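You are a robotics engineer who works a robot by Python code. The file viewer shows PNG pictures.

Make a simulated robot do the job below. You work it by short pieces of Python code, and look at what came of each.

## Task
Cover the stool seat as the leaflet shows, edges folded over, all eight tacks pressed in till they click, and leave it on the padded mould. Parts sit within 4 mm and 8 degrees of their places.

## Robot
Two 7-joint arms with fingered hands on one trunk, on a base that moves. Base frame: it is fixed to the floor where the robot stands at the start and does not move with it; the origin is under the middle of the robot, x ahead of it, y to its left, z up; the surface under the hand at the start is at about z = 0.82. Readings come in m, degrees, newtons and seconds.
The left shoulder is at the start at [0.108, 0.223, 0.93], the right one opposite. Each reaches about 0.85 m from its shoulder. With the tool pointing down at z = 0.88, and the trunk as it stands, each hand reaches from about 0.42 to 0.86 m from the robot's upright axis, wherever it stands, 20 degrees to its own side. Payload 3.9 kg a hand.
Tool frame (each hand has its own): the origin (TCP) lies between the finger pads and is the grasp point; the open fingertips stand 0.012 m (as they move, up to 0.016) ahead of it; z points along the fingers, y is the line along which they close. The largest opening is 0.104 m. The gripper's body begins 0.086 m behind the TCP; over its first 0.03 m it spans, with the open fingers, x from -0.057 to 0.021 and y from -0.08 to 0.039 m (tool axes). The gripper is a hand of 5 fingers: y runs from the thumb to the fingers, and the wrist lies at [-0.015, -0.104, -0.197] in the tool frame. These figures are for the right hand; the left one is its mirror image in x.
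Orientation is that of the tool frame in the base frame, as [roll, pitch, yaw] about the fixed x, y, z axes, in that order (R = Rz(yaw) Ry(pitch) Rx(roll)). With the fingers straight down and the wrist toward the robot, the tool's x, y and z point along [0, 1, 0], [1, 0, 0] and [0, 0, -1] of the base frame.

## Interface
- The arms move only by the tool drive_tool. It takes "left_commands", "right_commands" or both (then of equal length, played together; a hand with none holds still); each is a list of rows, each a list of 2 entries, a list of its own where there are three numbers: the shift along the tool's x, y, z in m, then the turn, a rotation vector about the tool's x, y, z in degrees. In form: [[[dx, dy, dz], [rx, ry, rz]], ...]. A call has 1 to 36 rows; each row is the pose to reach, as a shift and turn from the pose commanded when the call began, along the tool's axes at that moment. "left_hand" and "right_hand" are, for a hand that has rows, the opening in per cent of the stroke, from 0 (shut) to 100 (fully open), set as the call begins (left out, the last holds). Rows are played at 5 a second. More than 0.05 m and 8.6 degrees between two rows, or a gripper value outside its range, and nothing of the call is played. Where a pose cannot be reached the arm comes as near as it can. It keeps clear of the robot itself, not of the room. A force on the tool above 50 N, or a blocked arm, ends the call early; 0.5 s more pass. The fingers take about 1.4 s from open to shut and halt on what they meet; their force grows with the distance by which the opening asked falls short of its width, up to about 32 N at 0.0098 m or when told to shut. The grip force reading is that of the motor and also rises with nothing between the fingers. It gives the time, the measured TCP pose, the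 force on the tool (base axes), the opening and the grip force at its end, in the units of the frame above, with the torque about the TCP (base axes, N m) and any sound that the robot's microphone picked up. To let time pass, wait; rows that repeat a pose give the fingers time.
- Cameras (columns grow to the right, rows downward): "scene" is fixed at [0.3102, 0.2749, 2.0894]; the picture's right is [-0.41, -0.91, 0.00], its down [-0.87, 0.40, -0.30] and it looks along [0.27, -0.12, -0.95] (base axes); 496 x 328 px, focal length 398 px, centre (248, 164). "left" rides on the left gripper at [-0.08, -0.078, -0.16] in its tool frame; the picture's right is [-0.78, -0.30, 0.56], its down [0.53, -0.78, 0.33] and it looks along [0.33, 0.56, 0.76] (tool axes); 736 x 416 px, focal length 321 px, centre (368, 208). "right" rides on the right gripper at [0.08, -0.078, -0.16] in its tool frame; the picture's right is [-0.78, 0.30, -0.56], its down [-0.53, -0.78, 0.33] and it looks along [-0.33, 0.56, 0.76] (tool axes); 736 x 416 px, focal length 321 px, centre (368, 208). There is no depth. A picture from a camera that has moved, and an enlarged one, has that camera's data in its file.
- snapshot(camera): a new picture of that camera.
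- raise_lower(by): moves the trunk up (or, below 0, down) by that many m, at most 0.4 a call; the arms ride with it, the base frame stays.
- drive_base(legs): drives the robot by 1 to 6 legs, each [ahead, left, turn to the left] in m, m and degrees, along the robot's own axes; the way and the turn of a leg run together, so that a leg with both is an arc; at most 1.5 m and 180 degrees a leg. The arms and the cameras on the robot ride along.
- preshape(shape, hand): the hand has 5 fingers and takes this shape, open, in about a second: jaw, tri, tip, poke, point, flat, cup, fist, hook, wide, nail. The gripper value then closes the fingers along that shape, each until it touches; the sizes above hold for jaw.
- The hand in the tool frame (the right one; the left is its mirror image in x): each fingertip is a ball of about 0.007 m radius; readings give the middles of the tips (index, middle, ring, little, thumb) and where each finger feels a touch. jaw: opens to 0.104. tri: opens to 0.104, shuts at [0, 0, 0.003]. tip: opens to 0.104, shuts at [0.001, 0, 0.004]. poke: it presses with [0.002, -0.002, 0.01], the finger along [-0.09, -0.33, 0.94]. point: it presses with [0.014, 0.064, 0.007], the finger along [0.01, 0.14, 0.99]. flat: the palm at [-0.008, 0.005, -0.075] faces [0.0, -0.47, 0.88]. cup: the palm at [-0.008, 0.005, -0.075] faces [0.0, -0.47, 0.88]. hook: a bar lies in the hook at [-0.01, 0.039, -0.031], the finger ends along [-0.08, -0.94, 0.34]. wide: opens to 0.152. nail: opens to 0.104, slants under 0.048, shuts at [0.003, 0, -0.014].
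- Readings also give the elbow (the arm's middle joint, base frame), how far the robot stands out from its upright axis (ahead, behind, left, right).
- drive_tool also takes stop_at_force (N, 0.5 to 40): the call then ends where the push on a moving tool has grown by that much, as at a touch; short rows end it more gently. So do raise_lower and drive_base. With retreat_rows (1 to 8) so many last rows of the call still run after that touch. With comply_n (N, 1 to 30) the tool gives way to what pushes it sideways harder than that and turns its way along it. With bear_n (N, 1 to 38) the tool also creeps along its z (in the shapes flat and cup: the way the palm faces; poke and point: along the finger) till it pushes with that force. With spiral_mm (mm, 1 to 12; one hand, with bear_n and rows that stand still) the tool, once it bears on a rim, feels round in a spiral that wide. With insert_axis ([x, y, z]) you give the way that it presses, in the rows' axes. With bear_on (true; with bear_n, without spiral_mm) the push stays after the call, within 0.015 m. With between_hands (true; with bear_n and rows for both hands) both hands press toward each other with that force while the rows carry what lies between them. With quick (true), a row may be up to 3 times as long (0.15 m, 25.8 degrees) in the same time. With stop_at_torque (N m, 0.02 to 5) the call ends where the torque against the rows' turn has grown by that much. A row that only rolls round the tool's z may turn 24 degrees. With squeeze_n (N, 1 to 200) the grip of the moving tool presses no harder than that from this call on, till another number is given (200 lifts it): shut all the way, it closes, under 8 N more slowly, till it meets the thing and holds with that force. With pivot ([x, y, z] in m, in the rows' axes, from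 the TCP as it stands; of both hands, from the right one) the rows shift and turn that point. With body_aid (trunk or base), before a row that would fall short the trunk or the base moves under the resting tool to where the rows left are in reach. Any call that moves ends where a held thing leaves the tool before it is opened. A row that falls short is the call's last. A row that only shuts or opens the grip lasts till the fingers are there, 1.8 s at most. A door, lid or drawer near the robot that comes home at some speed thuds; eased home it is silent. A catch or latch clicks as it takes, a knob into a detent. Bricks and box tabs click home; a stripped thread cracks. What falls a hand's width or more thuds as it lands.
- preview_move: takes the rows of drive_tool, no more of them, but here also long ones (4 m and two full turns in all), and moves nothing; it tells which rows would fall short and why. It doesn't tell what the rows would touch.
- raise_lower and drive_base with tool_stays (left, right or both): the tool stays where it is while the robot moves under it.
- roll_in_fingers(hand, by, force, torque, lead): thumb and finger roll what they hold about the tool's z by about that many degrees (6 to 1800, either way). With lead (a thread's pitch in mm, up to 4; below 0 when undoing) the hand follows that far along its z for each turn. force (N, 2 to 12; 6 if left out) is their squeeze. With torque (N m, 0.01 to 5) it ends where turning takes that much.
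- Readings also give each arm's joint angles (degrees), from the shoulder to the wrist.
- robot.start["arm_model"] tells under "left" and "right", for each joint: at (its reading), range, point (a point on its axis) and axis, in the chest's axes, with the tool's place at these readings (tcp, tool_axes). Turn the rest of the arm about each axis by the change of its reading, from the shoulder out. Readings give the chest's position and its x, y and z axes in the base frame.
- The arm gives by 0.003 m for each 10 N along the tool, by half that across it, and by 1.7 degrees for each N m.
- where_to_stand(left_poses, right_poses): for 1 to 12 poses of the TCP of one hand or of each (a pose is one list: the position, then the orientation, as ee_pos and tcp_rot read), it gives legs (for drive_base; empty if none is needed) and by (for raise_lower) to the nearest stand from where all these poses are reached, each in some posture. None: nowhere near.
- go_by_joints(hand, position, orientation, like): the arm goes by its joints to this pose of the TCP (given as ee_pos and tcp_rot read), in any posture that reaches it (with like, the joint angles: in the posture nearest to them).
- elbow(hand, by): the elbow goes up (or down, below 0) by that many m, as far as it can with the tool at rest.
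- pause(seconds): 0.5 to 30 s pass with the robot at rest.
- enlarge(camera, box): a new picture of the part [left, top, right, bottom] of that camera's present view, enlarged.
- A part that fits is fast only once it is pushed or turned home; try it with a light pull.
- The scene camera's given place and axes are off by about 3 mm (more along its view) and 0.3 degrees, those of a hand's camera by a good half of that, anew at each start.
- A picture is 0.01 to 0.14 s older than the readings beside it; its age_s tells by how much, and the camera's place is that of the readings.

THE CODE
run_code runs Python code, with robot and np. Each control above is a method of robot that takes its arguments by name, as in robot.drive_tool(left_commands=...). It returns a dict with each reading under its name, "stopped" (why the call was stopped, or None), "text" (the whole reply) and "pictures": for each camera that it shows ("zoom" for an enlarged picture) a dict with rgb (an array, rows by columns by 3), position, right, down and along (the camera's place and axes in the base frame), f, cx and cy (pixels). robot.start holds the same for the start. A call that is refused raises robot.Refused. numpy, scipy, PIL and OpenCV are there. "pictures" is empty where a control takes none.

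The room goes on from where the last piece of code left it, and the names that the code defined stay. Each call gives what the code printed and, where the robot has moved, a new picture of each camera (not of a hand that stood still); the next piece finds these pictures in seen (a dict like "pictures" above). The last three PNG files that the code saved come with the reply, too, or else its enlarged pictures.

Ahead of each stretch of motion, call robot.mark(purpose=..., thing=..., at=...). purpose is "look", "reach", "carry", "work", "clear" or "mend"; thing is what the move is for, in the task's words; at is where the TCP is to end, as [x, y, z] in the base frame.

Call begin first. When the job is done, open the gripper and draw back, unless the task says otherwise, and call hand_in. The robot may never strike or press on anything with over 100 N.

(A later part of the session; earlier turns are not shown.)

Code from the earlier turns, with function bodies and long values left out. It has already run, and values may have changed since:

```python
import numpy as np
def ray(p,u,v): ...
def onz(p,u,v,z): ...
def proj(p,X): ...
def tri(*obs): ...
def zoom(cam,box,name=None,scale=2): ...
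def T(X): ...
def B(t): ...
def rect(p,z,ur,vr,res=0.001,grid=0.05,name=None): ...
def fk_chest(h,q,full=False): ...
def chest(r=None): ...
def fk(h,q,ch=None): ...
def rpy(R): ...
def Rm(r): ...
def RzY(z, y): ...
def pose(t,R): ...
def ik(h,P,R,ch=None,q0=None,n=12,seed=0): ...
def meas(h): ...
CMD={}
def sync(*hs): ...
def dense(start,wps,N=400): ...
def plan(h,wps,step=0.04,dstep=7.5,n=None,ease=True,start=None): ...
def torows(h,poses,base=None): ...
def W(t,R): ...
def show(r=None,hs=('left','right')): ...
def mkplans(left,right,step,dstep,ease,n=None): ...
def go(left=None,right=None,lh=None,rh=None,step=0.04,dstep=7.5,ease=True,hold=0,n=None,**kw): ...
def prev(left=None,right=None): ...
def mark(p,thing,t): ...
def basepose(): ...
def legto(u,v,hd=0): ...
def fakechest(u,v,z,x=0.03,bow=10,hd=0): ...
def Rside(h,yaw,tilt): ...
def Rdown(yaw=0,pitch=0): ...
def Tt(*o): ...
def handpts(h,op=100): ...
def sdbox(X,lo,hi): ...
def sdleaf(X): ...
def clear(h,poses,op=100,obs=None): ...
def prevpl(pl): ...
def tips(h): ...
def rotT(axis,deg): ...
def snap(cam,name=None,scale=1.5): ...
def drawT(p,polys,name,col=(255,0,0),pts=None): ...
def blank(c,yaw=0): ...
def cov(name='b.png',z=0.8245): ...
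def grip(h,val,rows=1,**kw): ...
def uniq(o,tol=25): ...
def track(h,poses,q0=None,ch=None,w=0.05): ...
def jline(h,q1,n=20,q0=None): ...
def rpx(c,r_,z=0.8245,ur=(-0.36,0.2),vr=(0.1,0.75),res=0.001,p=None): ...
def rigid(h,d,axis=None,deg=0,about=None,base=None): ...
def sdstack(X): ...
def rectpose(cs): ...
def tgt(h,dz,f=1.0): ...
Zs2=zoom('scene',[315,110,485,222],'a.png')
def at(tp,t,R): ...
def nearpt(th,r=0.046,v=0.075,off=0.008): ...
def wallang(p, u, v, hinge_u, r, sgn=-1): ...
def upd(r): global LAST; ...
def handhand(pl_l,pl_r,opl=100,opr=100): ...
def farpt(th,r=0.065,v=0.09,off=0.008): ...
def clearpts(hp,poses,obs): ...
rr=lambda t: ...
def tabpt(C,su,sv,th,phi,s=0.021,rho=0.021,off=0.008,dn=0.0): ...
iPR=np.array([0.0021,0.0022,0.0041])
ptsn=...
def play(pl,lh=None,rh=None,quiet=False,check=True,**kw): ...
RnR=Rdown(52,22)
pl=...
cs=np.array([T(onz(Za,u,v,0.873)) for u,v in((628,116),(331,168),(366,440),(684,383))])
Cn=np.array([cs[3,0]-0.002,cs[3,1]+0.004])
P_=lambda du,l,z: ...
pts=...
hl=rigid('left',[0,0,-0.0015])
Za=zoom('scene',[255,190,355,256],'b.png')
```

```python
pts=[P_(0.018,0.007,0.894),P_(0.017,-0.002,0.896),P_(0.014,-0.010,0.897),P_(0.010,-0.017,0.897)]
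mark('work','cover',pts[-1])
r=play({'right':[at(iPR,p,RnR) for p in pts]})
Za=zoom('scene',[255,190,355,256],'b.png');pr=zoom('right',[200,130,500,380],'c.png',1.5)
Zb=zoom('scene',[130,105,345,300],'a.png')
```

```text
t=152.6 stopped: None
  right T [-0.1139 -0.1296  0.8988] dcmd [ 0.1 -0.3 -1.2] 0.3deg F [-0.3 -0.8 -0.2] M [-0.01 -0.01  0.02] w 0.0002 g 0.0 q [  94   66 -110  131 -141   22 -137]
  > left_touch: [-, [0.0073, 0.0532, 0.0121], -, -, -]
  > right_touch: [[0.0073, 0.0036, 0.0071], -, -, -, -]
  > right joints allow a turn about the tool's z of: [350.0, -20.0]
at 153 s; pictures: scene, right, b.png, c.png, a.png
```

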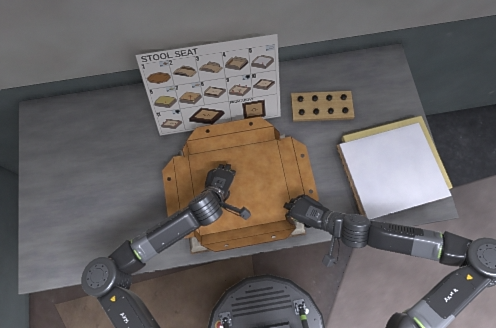

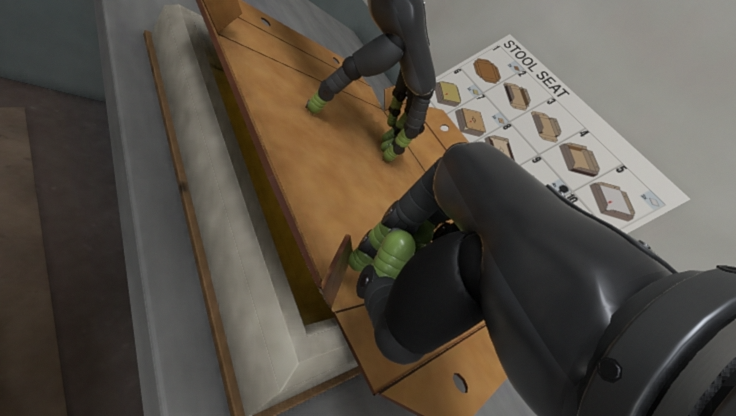

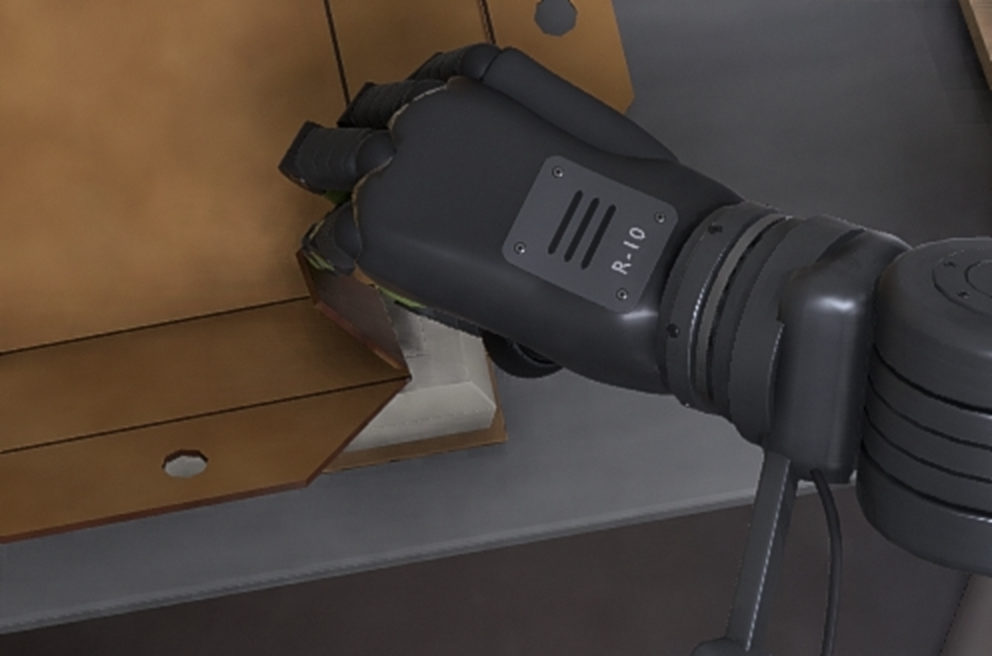

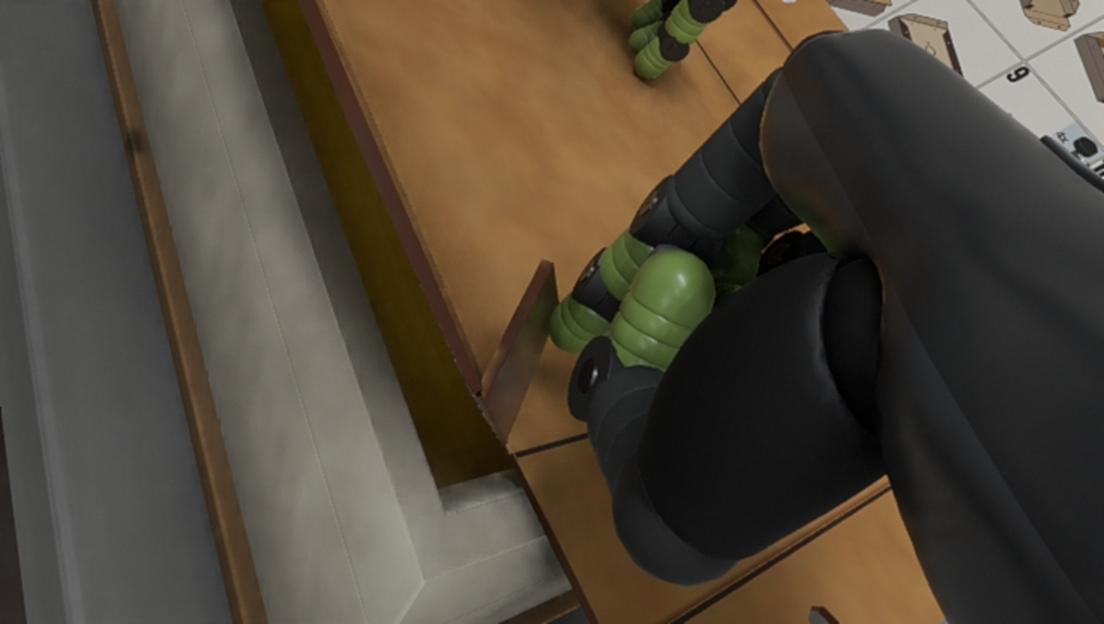

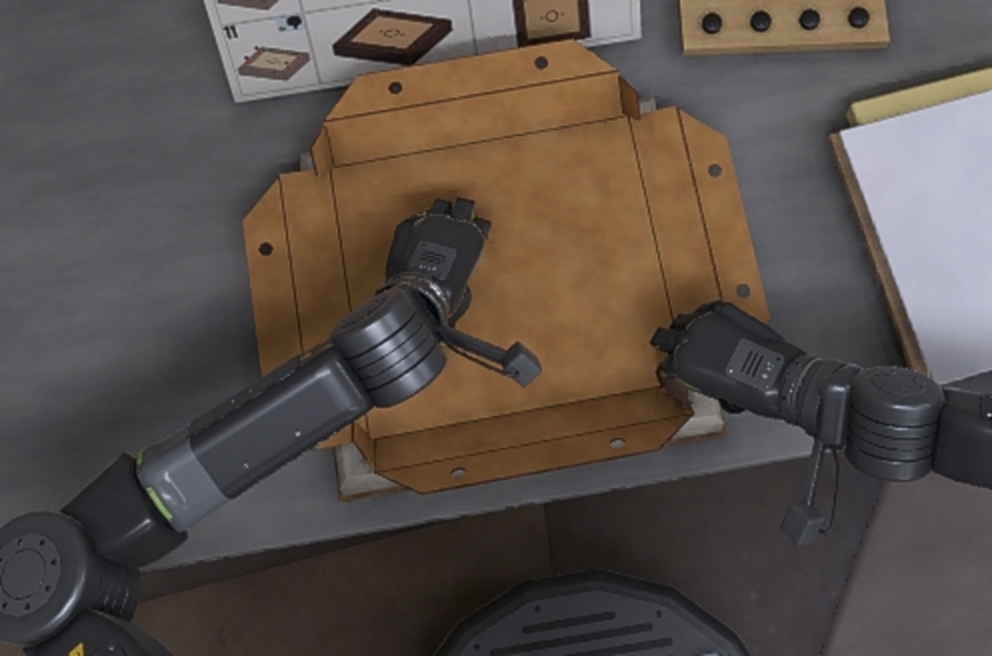

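```python
r=play({'right':[at(iPR,P_(0.005,-0.021,0.896),RnR)]},quiet=True)
mark('mend','cover',[-0.128,-0.04,0.884])
Rq=Rdown(45,12)
wr=[at(iPR,P_(0.018,-0.008,0.90),RnR),at(iPR,P_(0.04,-0.005,0.905),RnR),at(iPR,[-0.085,-0.09,0.90],Rq),at(iPR,[-0.105,-0.045,0.886],Rq),at(iPR,[-0.112,-0.04,0.8825],Rq)]
pR=plan('right',wr,0.018,5);hl=rigid('left',[0,0.0,0.010])
pL=[CMD['left']]*(len(pR)-2)+[hl]*2
handhand(pL,pR,85,0)
r=play({'right':pR,'left':pL})
Zb=zoom('scene',[130,105,345,300],'a.png');print(tips('right')[0])
```

```text
hand-hand (0.0407, 8, [-0.085, -0.085, -0.17], [0.003, 0.018, -0.088])
t=156.1 stopped: None
  right T [-0.1141 -0.0447  0.8871] dcmd [-1.4 -1.1  1. ] 0.3deg F [-0.1  0.9 -0.4] M [ 0.   -0.01 -0.01] w 0.0002 g 0.0 q [  92   42 -104  130 -145   49 -116]
  left T [-0.0004  0.0466  0.8901] dcmd [-0.4  1.6  0.1] 0.3deg F [ 0.4  0.7 -0.4] M [ 0.04 -0.01  0.01] w 0.087 g 0.0 q [ 75  35 -75 106  51 -71  46]
  > left joints allow a turn about the tool's z of: [190.0, -140.0]
  > right joints allow a turn about the tool's z of: [330.0, -40.0]
[-0.1149 -0.0432  0.8844]
at 156 s; pictures: scene, right, left, a.png
```

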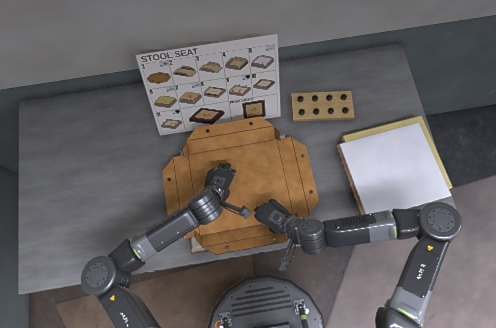

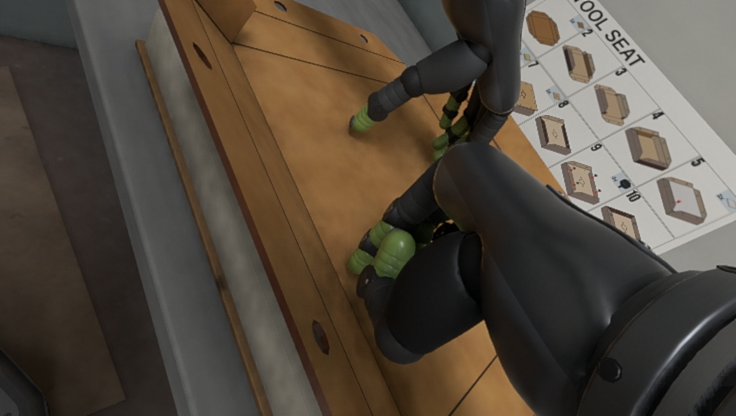

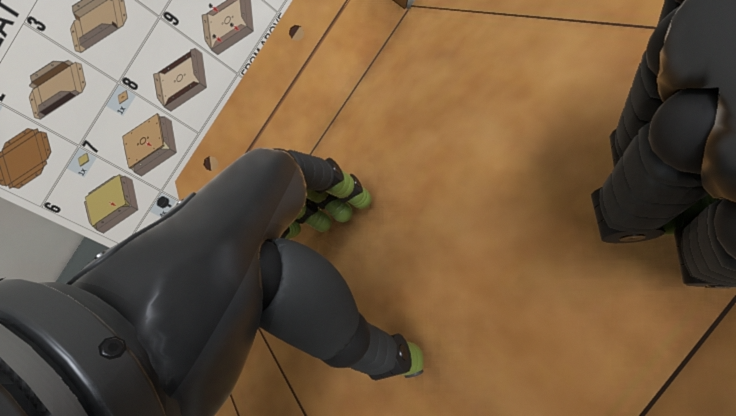

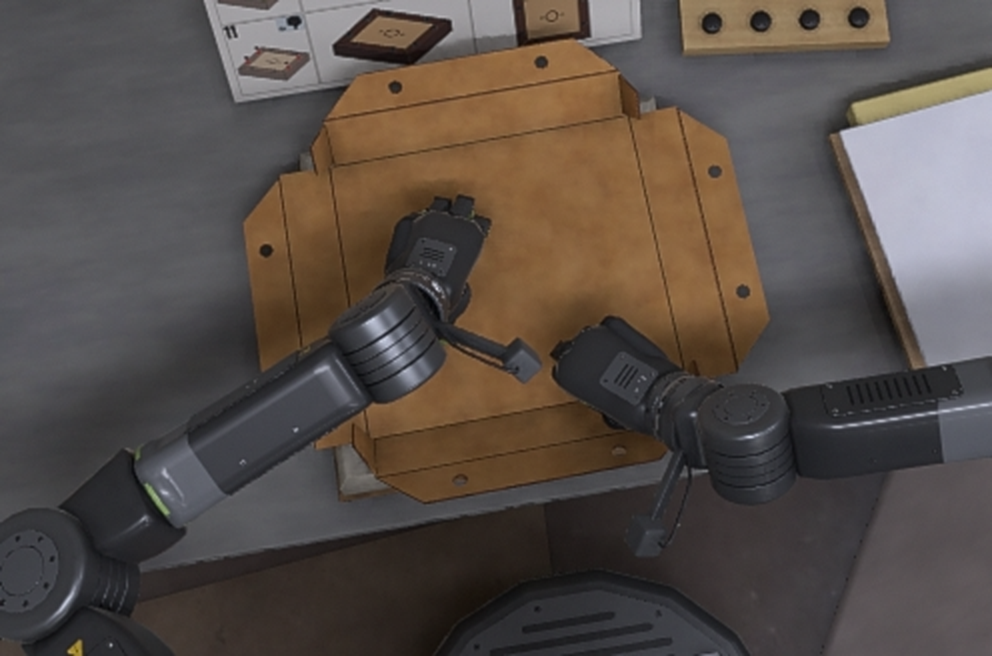

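```python
sync('right')
Rq2=Rdown(45,0)
r=play({'right':[at(iPR,[-0.117,-0.04,0.882],Rdown(45,7)),at(iPR,[-0.121,-0.04,0.881],Rdown(45,2)),at(iPR,[-0.126,-0.04,0.881],Rq2),at(iPR,[-0.131,-0.04,0.881],Rq2),at(iPR,[-0.1335,-0.04,0.881],Rq2)]})
Zb=zoom('scene',[130,105,345,300],'a.png');print(tips('right')[0])
```

```text
t=157.7 stopped: None
  right T [-0.1326 -0.0444  0.8848] dcmd [ 1.  -1.4 -0.3] 0.2deg F [ 0.2 -0.3  1.6] M [ 0.03 -0.   -0.01] w 0.0002 g 0.1 q [  99   36 -106  127 -126   54 -121]
  > right_touch: [[0.0042, 0.0027, 0.0089], -, -, -, -]
  > right joints allow a turn about the tool's z of: [130.0, -30.0]
[-0.1307 -0.0396  0.8811]
at 158 s; pictures: scene, right, a.png
```

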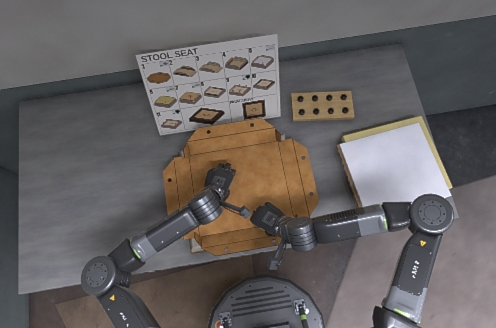

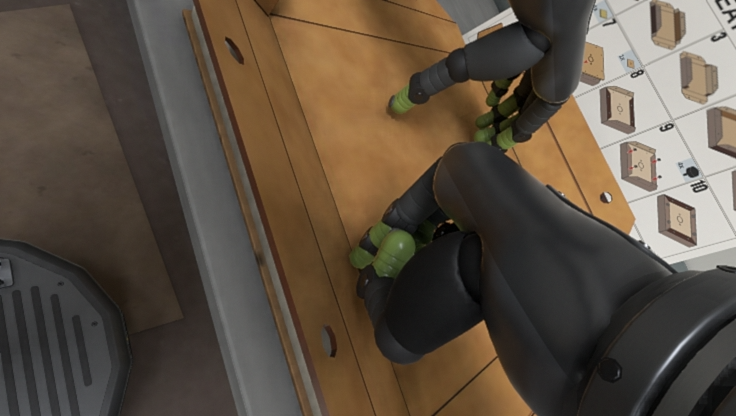

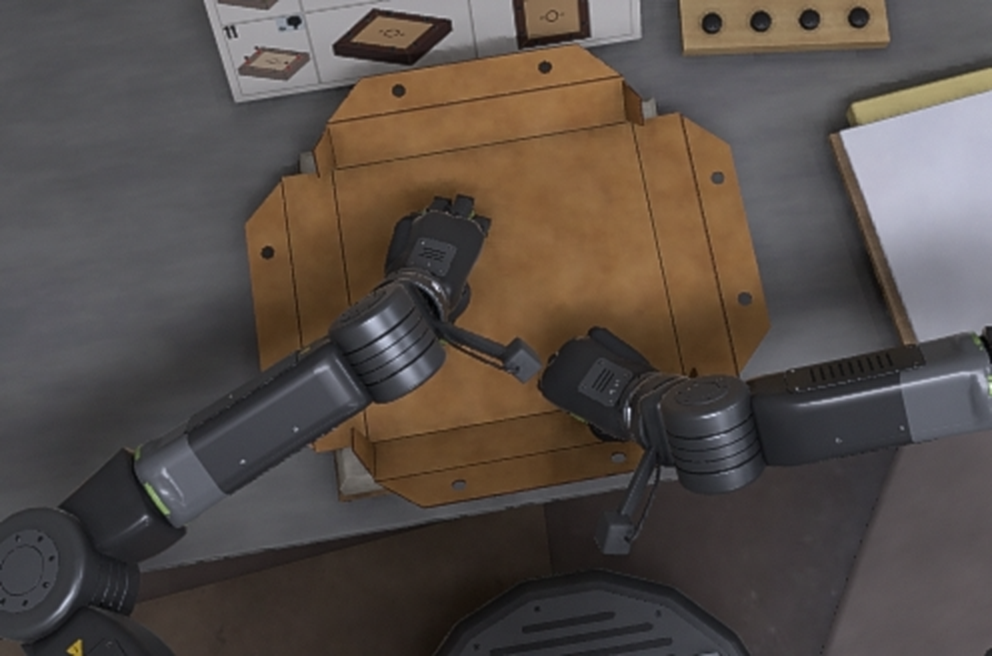

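```python
cs=np.array([T(onz(Zb,u,v,0.873)) for u,v in((631,121),(334,170))]);print(cs)
hs=np.array([T(onz(Zb,u,v,0.873)) for u,v in((717,177),(267,252),(744,299))]);print(hs)
```

```text
[[ 0.1379 -0.1463  0.873 ]
 [ 0.1355  0.1444  0.873 ]]
[[ 0.068  -0.2169  0.873 ]
 [ 0.065   0.2165  0.873 ]
 [-0.0535 -0.217   0.873 ]]
at 158 s; pictures: none, as the robot has not moved
```

```python
r=play({'right':[at(iPR,[-0.136,-0.04,0.881],Rq2),at(iPR,[-0.138,-0.04,0.881],Rq2)]},quiet=True)
mark('reach','cover',[0,-0.07,0.885])
Rp=Rdown(33,8);RpL=Rdown(-33,0)
wr=[at(iPR,[-0.125,-0.045,0.89],Rq2),at(iPR,[-0.06,-0.075,0.903],Rdown(38,5)),at(iPR,[-0.005,-0.075,0.894],Rp),at(iPR,[0.0,-0.075,0.8845],Rp)]
wl=[W([0.0,0.055,0.893],Rdown(-30)),W([0.0,0.06,0.889],RpL)]
pl=mkplans(wl,wr,0.02,5,True);handhand(pl['left'],pl['right'],80,0)
r=play(pl,lh=80)
Zb=zoom('scene',[130,105,345,300],'a.png');print(tips('right')[0],tips('left'))
```

```text
hand-hand (0.0394, 0, [-0.085, -0.085, -0.17], [0.001, 0.003, -0.097])
t=161.2 stopped: None
  left T [-0.0008  0.0612  0.889 ] dcmd [-0.8  1.2  0. ] 0.6deg F [ 0.6  0.8 -1.1] M [-0.01  0.07  0.02] w 0.0837 g 0.0 q [ 75  39 -74 106  56 -66  35]
  right T [ 0.0011 -0.0776  0.8867] dcmd [ 2.2  0.7 -1.6] 0.5deg F [ 0.4 -0.1  0.3] M [-0.   -0.03 -0.03] w 0.0002 g 0.1 q [  96   38 -104  108 -129   45 -124]
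  > left joints allow a turn about the tool's z of: [180.0, -150.0]
  > right joints allow a turn about the tool's z of: [330.0, -20.0]
[-0.0003 -0.0749  0.8844] [[ 0.0379  0.0296  0.8851]
 [ 0.0465  0.0447  0.8851]
 [ 0.0556  0.0571  0.8893]
 [ 0.0606  0.0722  0.9033]
 [-0.0425  0.0877  0.886 ]]
at 161 s; pictures: scene, right, left, a.png
```

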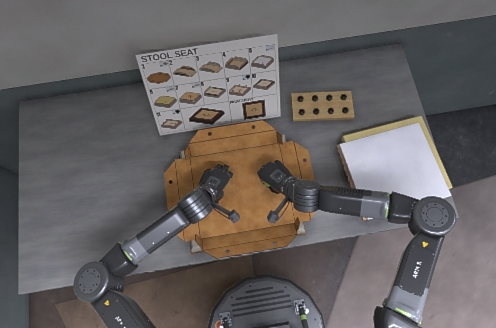

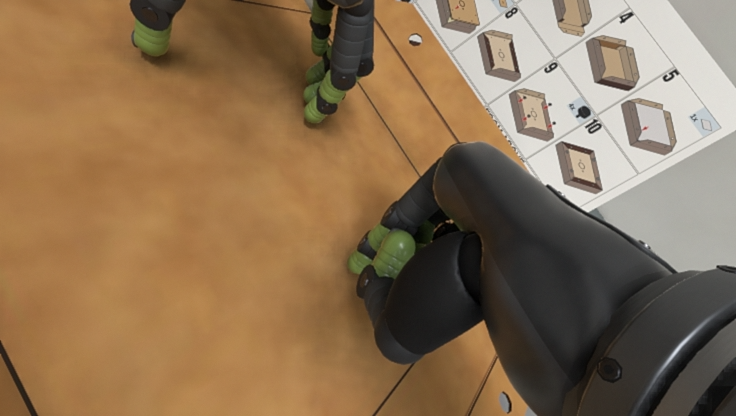

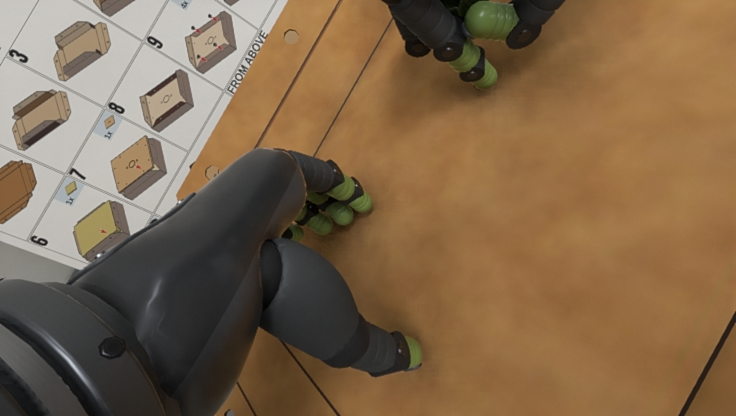

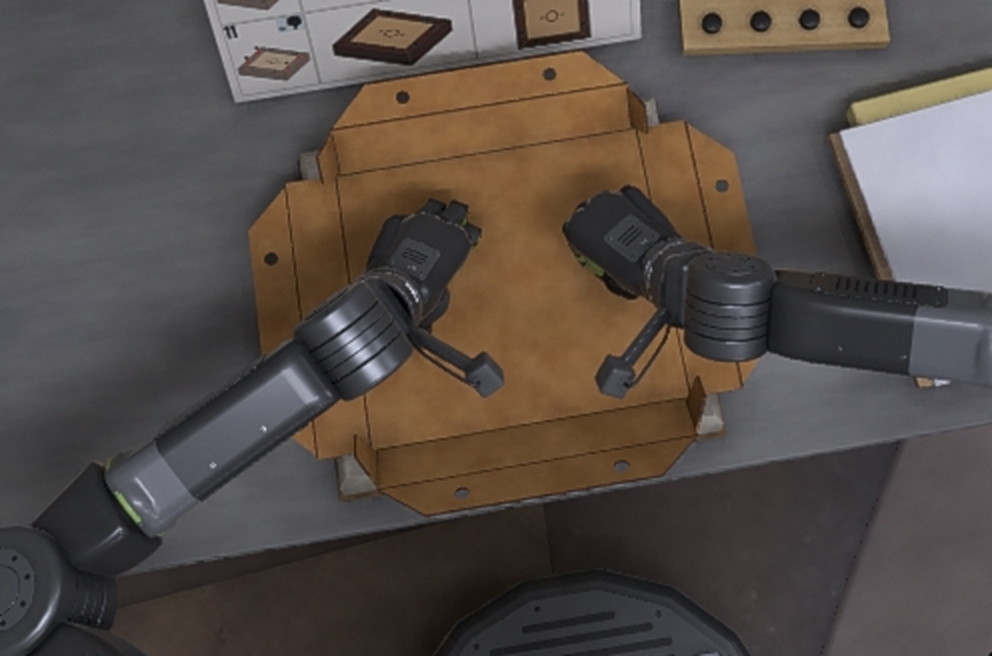

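```python
mark('work','cover',[0,-0.077,0.848])
sync()
r=go(left=[rigid('left',[0,0,-0.020])],right=[rigid('right',[0,0,-0.0195])],step=0.003,ease=False,stop_at_force=28)
Zb=zoom('scene',[130,105,345,300],'a.png')
```

```text
t=163.0 stopped: None
  left T [0.0013 0.0596 0.8727] dcmd [ 2.1 -1.5  3.7] 0.5deg F [-1.1  0.5  5. ] M [-0.09 -0.28  0.03] w 0.0836 g 0.0 q [ 73  39 -75 104  54 -63  34]
  right T [ 0.0003 -0.0776  0.8714] dcmd [-0.7  0.   4.2] 0.5deg F [-0.3 -0.3  7.5] M [ 0.07 -0.02  0.02] w 0.0002 g 0.0 q [  94   38 -106  108 -133   43 -122]
  > left_touch: [-, [0.0064, 0.049, 0.0119], -, -, -]
  > right_touch: [[0.0054, 0.0052, 0.0116], -, -, -, -]
  > left joints allow a turn about the tool's z of: [180.0, -150.0]
  > right joints allow a turn about the tool's z of: [330.0, -20.0]
at 163 s; pictures: scene, right, left, a.png
```

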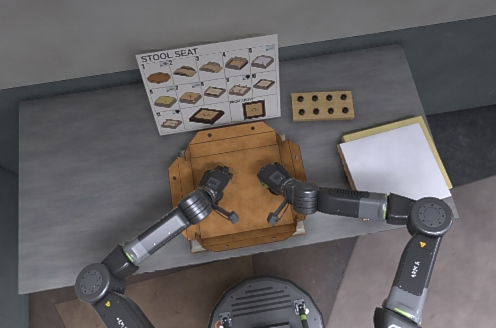

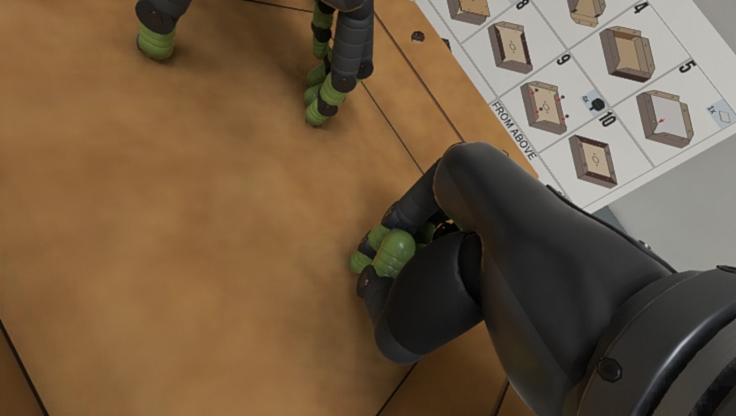

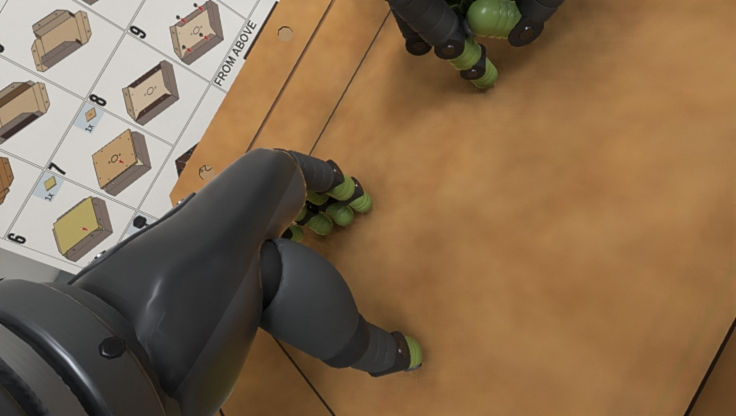

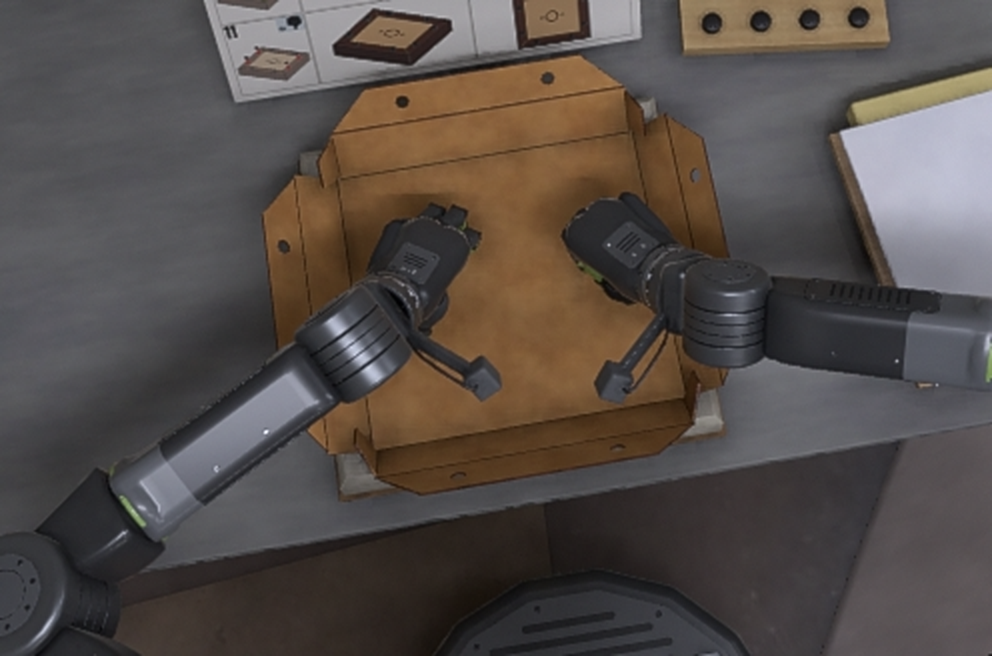

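```python
r=go(left=[rigid('left',[0,0,-0.012])],right=[rigid('right',[0,0,-0.012])],step=0.003,ease=False,stop_at_force=25)
Zb=zoom('scene',[160,115,320,260],'a.png')
```

```text
t=164.6 stopped: None
  left T [0.0013 0.0625 0.8688] dcmd [ 2.1  1.3 11.8] 0.8deg F [ 1.8  4.1 17.4] M [0.12 0.01 0.13] w 0.0821 g 0.0 q [ 72  38 -75 104  53 -63  35]
  right T [ 0.0005 -0.0743  0.8671] dcmd [-0.6  3.3 11.9] 1.2deg F [ 1.2  1.4 19.7] M [ 0.13 -0.06  0.03] w 0.0002 g 0.1 q [  93   38 -106  107 -134   42 -122]
  > left_touch: [-, [0.0084, 0.0489, 0.0115], -, -, [-0.0023, -0.0564, 0.0102]]
  > right_touch: [[0.0043, 0.0054, 0.0114], -, -, -, -]
  > left joints allow a turn about the tool's z of: [180.0, -150.0]
  > right joints allow a turn about the tool's z of: [330.0, -20.0]
at 165 s; pictures: scene, right, left, a.png
```

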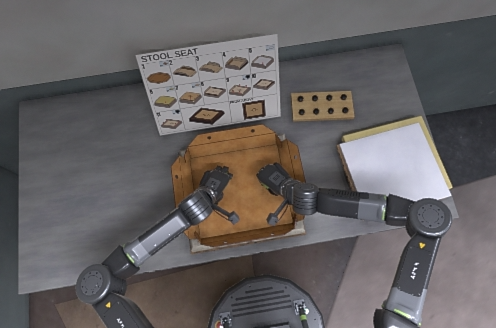

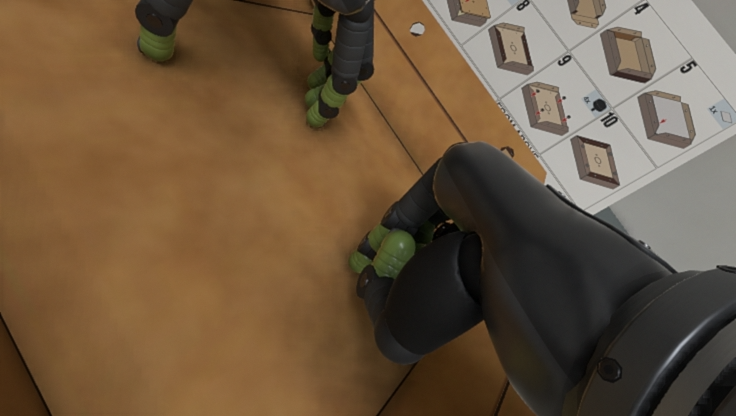

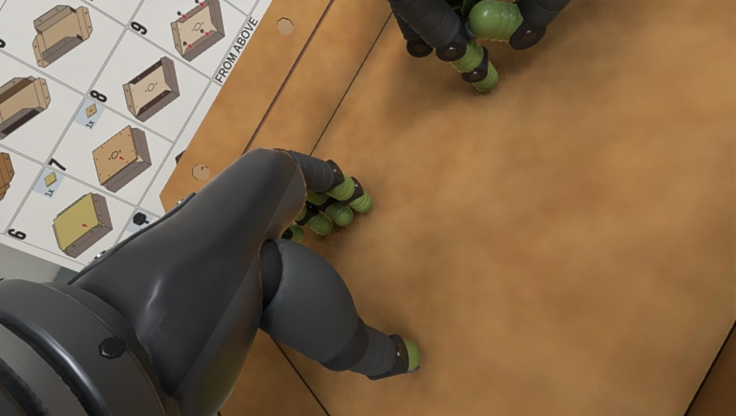

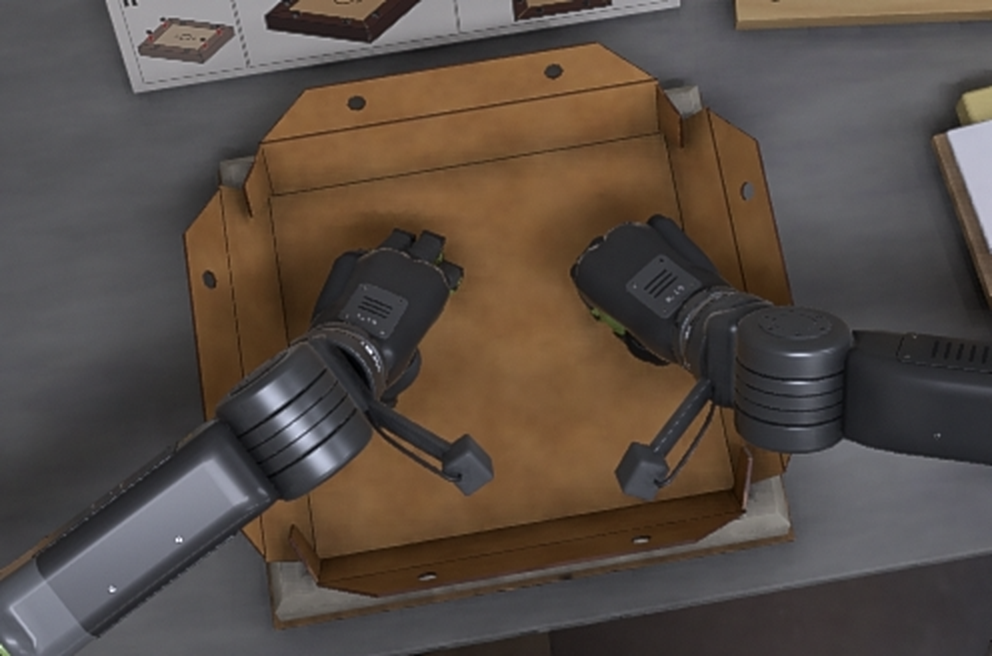

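```python
r=go(left=[rigid('left',[0,0.001,-0.006])],right=[rigid('right',[0,0.001,-0.006])],step=0.002,ease=False,stop_at_force=14,hold=1)
Zb=zoom('scene',[160,115,320,260],'a.png')
```

```text
t=166.8 stopped: None
  left T [0.0001 0.0591 0.8504] dcmd [ 1.  -3.  -0.6] 0.2deg F [0.4 0.  0.4] M [-0.02  0.    0.  ] w 0.0867 g 0.1 q [ 70  38 -76 104  52 -62  34]
  right T [ 0.0002 -0.0781  0.8495] dcmd [-0.9 -1.5  0.3] 0.2deg F [ 0.2 -0.3  1. ] M [ 0.01 -0.02 -0.03] w 0.0002 g 0.0 q [  91   37 -106  106 -136   42 -121]
  > left joints allow a turn about the tool's z of: [180.0, -150.0]
  > right joints allow a turn about the tool's z of: [330.0, -20.0]
at 167 s; pictures: scene, right, left, a.png
```

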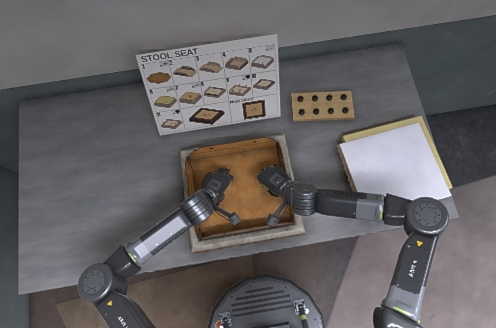

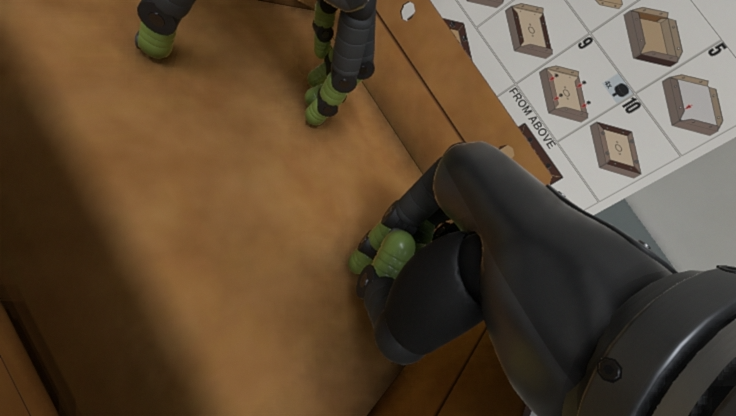

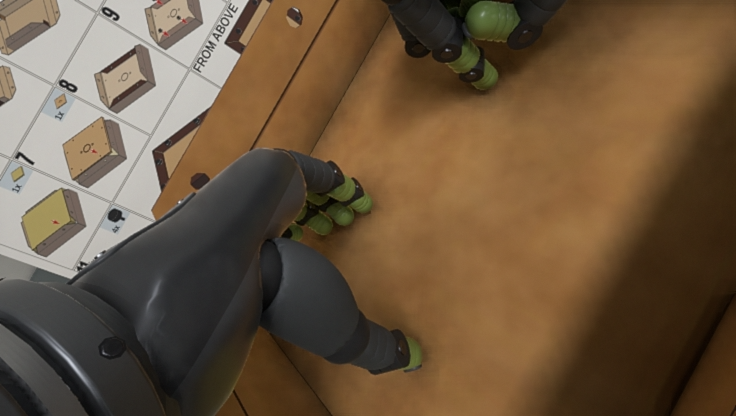

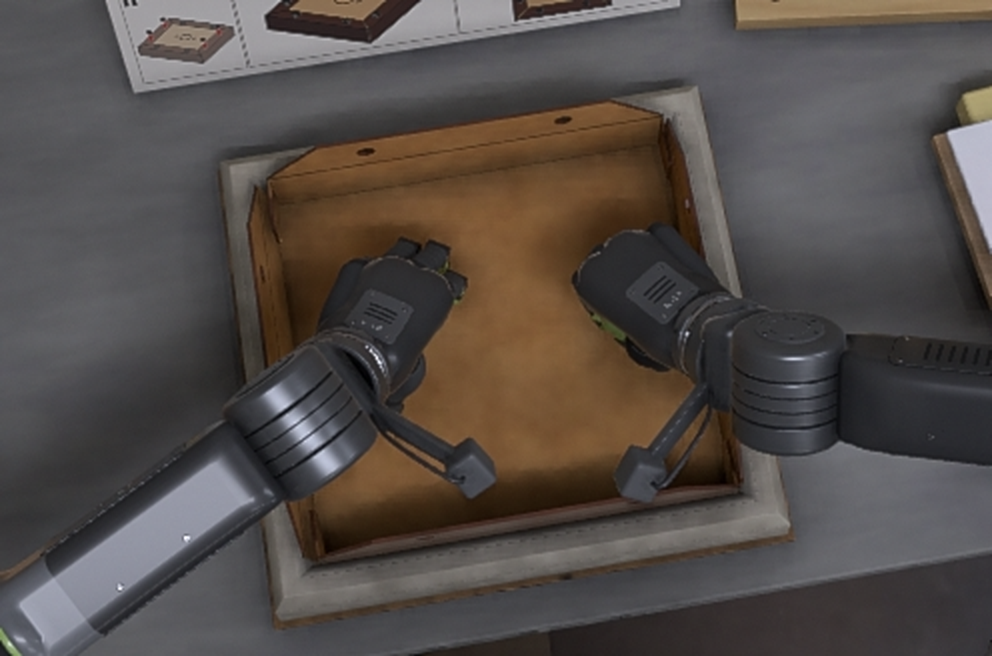

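```python
r=go(left=[rigid('left',[0,0,-0.012])],right=[rigid('right',[0,0,-0.012])],step=0.002,ease=False,stop_at_force=10)
print(tips('left'),tips('right')[0])
```

```text
t=168.8 stopped: stopped in row 7 (left hand): the force on the tool changed by as much as was asked; the commanded pose now lies on the row's line, as far along as the tool got
  left T [-0.0006  0.0607  0.8465] dcmd [ 0.2 -1.5  7.5] 0.6deg F [-0.8  1.1  2. ] M [-0.04 -0.13 -0.02] w 0.0868 g 0.0 q [ 70  38 -76 104  51 -61  35]
  right T [ 0.0005 -0.0769  0.8463] dcmd [-0.6 -0.3  9.1] 0.7deg F [ 0.6 -1.1  0.7] M [0.03 0.01 0.01] w 0.0002 g 0.1 q [  90   37 -106  106 -137   42 -121]
  > left_touch: [-, [0.0083, 0.0518, 0.0122], -, -, -]
  > right_touch: [[0.0054, 0.0041, 0.0108], -, -, -, -]
  > left joints allow a turn about the tool's z of: [180.0, -150.0]
  > right joints allow a turn about the tool's z of: [330.0, -20.0]
  > stopped in row 7 (left hand): the force on the tool changed by as much as was asked; the commanded pose now lies on the row's line, as far along as the tool got
[[ 0.0369  0.0292  0.8435]
 [ 0.047   0.0444  0.8427]
 [ 0.0558  0.0566  0.8471]
 [ 0.062   0.0714  0.8612]
 [-0.0422  0.0886  0.8428]] [ 0.0002 -0.0753  0.8435]
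at 169 s; pictures: scene, right, left
```

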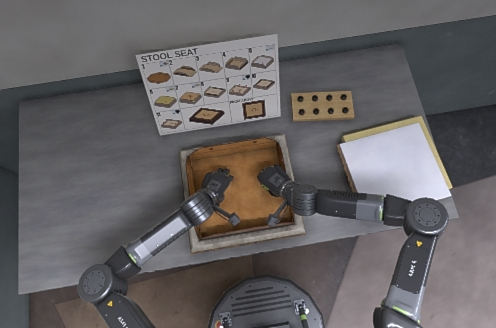

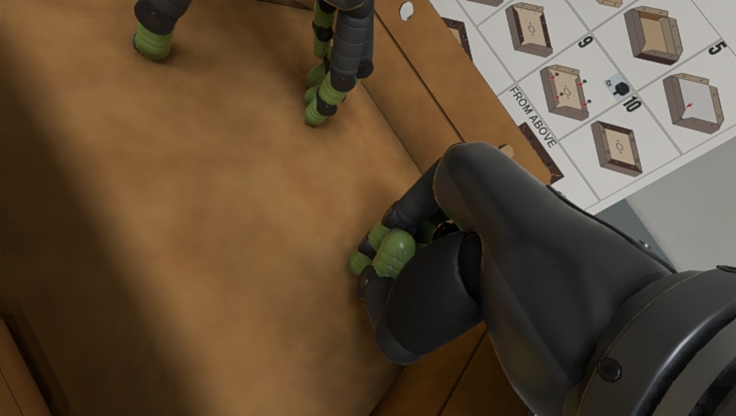

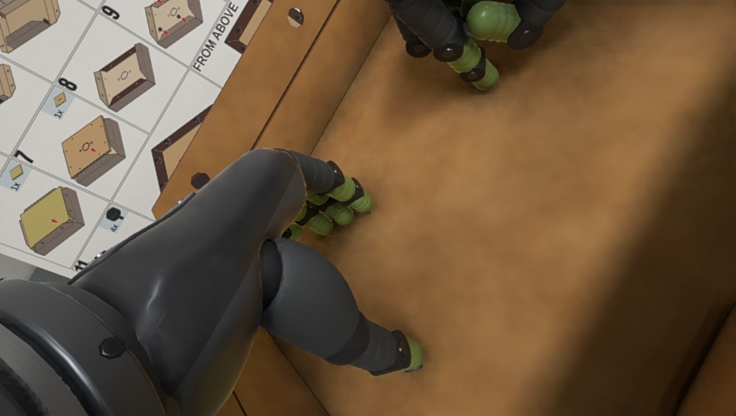

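```python
mark('clear','cover',[-0.06,-0.2,1.03])
wl=[rigid('left',[0,0,0.06]),W([-0.01,0.09,0.975],Rdown(-30)),W([-0.05,0.17,1.02],Rdown(-30,10))]
wr=[rigid('right',[0,0,0.06]),W([-0.01,-0.10,0.975],Rdown(30,5)),W([-0.06,-0.2,1.03],Rdown(25,5))]
r=go(left=wl,right=wr,lh=25)
Zb=zoom('scene',[160,115,320,260],'a.png')
Zc1=zoom('scene',[178,135,228,168],'b.png');Zc2=zoom('scene',[255,128,305,161],'c.png')
```

```text
t=171.9 stopped: None
  left T [-0.0486  0.1705  1.0236] dcmd [1.4 0.5 3.6] 0.7deg F [-0.7 -0.2 -0.8] M [0.   0.   0.01] w 0.0868 g 0.2 q [ 79  63 -59 122  72 -67  30]
  right T [-0.0599 -0.1992  1.0293] dcmd [ 0.1  0.8 -0.7] 0.5deg F [-1.   0.3 -0.2] M [0.02 0.01 0.  ] w 0.0002 g 0.0 q [ 116   60  -99  123 -103   61 -137]
  > left joints allow a turn about the tool's z of: [200.0, -160.0]
  > right joints allow a turn about the tool's z of: [330.0, -20.0]
at 173 s; pictures: scene, right, left, a.png, b.png, c.png
```

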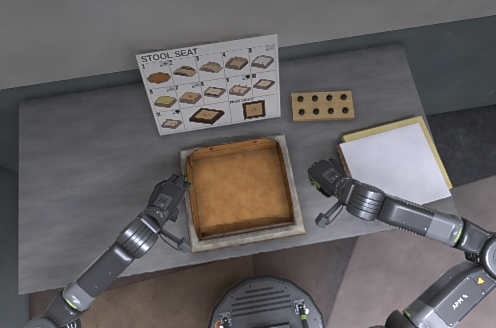

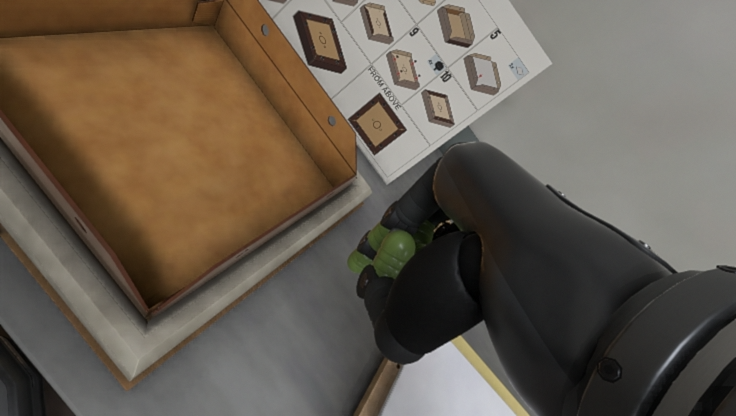

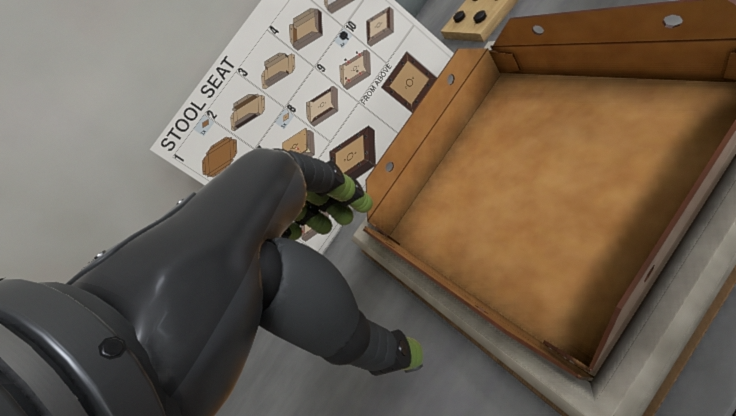

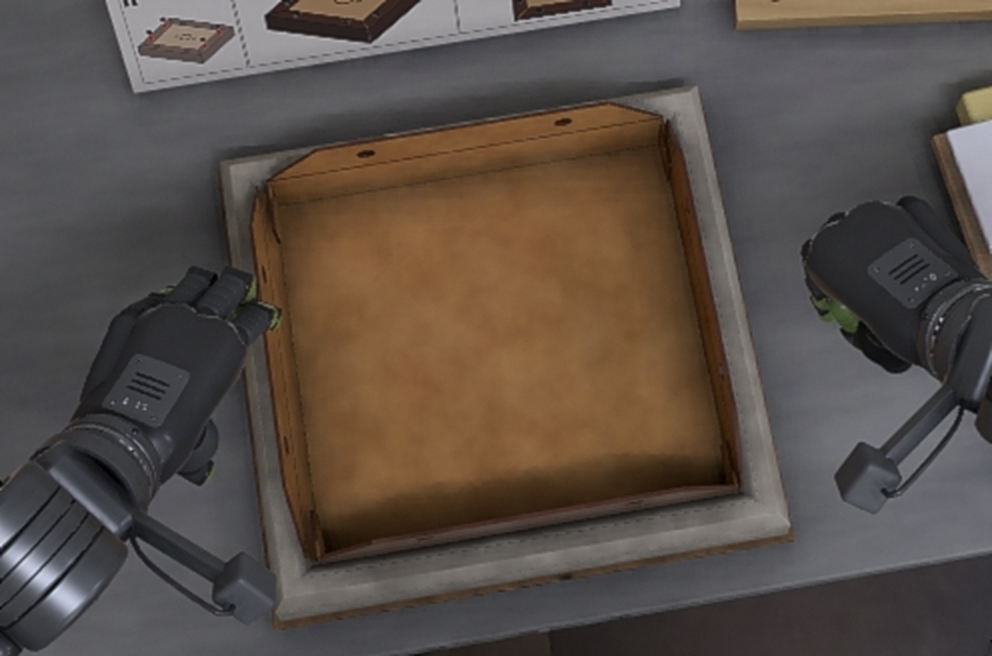

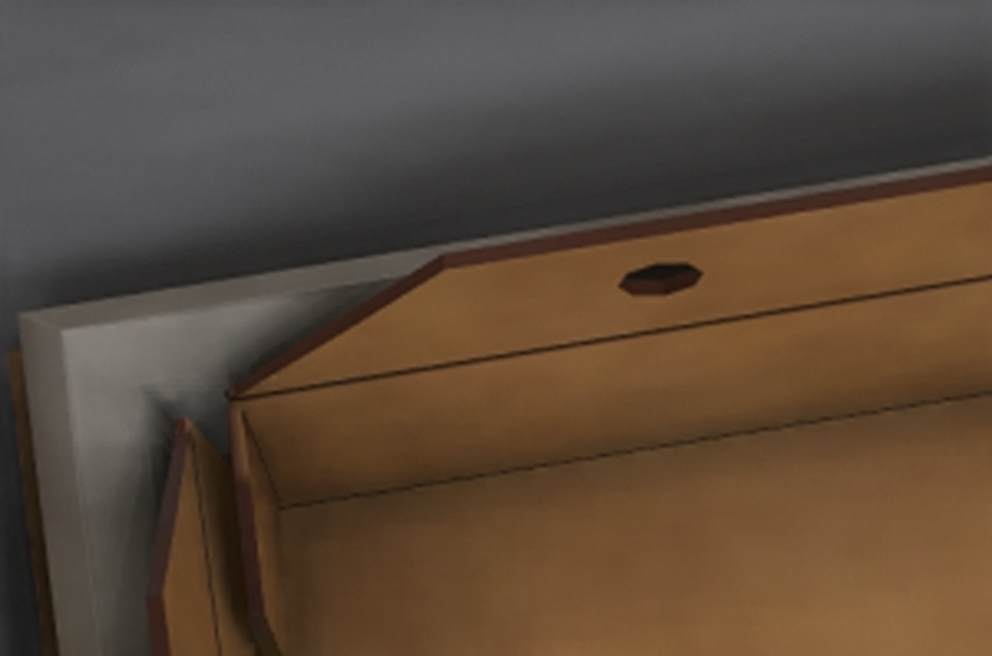

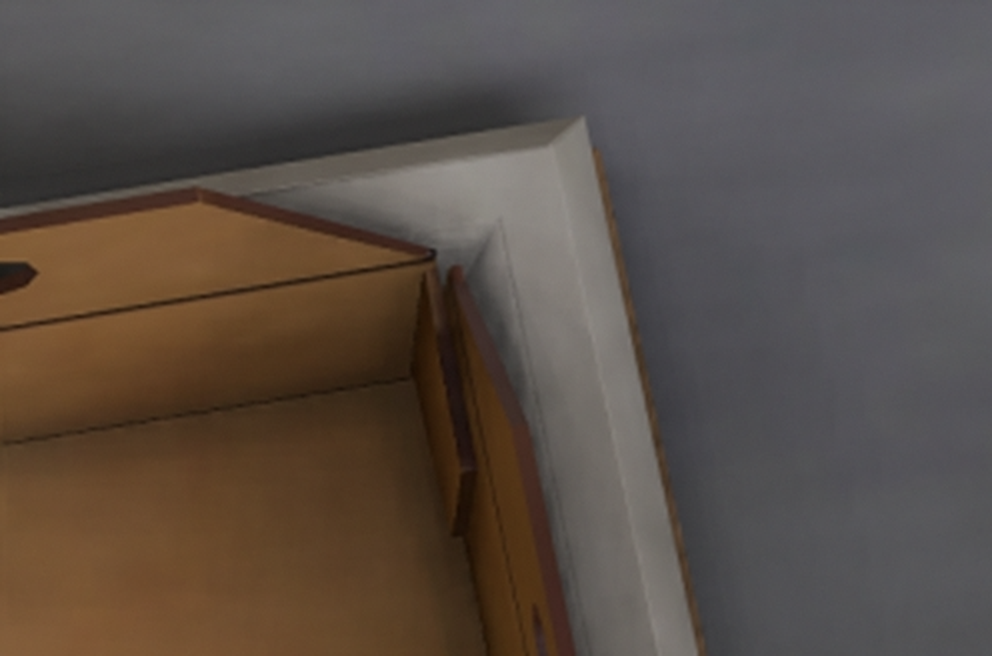

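```python
L,R_=seen['left'],seen['right']
print('floor FL',T(onz(Zc1,280,510,0.835)),'FR',T(onz(Zc2,412,379,0.835)))
print('top FL',T(onz(Zc1,232,398,0.883)),'FR',T(onz(Zc2,430,258,0.883)),'left wall top far',T(onz(Zc1,186,424,0.883)),'right wall top far',T(onz(Zc2,454,270,0.883)))
print('left flap top',T(onz(Zc1,155,600,0.922)),'right',T(onz(Zc2,521,427,0.922)),'far',T(onz(Zc1,446,262,0.922)),T(onz(Zc2,199,196,0.922)))
print('far holes',Tt((Zb,366,154),(L,389,167),(R_,266,31)),Tt((Zb,563,122),(L,451,79),(R_,331,121)))
print('right holes',T(onz(L,538,30,0.903)),T(onz(L,673,21,0.903)))
print('near top corners',T(onz(Zb,326,560,0.883)),T(onz(Zb,739,489,0.883)))
wc=np.array([T(onz(Zs2,u,v,0.884)) for u,v in((607,76),(144,200),(795,500))]);print(wc)
print(np.linalg.norm(wc[0]-wc[1]),np.linalg.norm(wc[0]-wc[2]),np.degrees(np.arctan2(*( (wc[0]-wc[2])[[1,0]]))))
```

```text
floor FL [0.1299 0.1411 0.835 ] FR [ 0.1312 -0.1415  0.835 ]
top FL [0.1335 0.142  0.883 ] FR [ 0.1348 -0.1419  0.883 ] left wall top far [0.1304 0.1499 0.883 ] right wall top far [ 0.1321 -0.1454  0.883 ]
left flap top [0.0886 0.154  0.922 ] right [ 0.0905 -0.1453  0.922 ] far [0.1364 0.1023 0.922 ] [ 0.1371 -0.1023  0.922 ]
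far holes (array([0.1323, 0.0722, 0.9067]), [0.0024, 0.0022, 0.0019]) (array([ 0.1319, -0.0668,  0.9069]), [0.0034, 0.0022, 0.0031])
right holes [ 0.0578 -0.144   0.903 ] [-0.0629 -0.1441  0.903 ]
near top corners [-0.1368  0.1366  0.883 ] [-0.1357 -0.1433  0.883 ]
[[ 0.12   -0.6151  0.884 ]
 [ 0.0904 -0.3405  0.884 ]
 [-0.1323 -0.6423  0.884 ]]
0.2761350122568826 0.2536732780837792 6.149605982527232
at 173 s; pictures: none, as the robot has not moved
```

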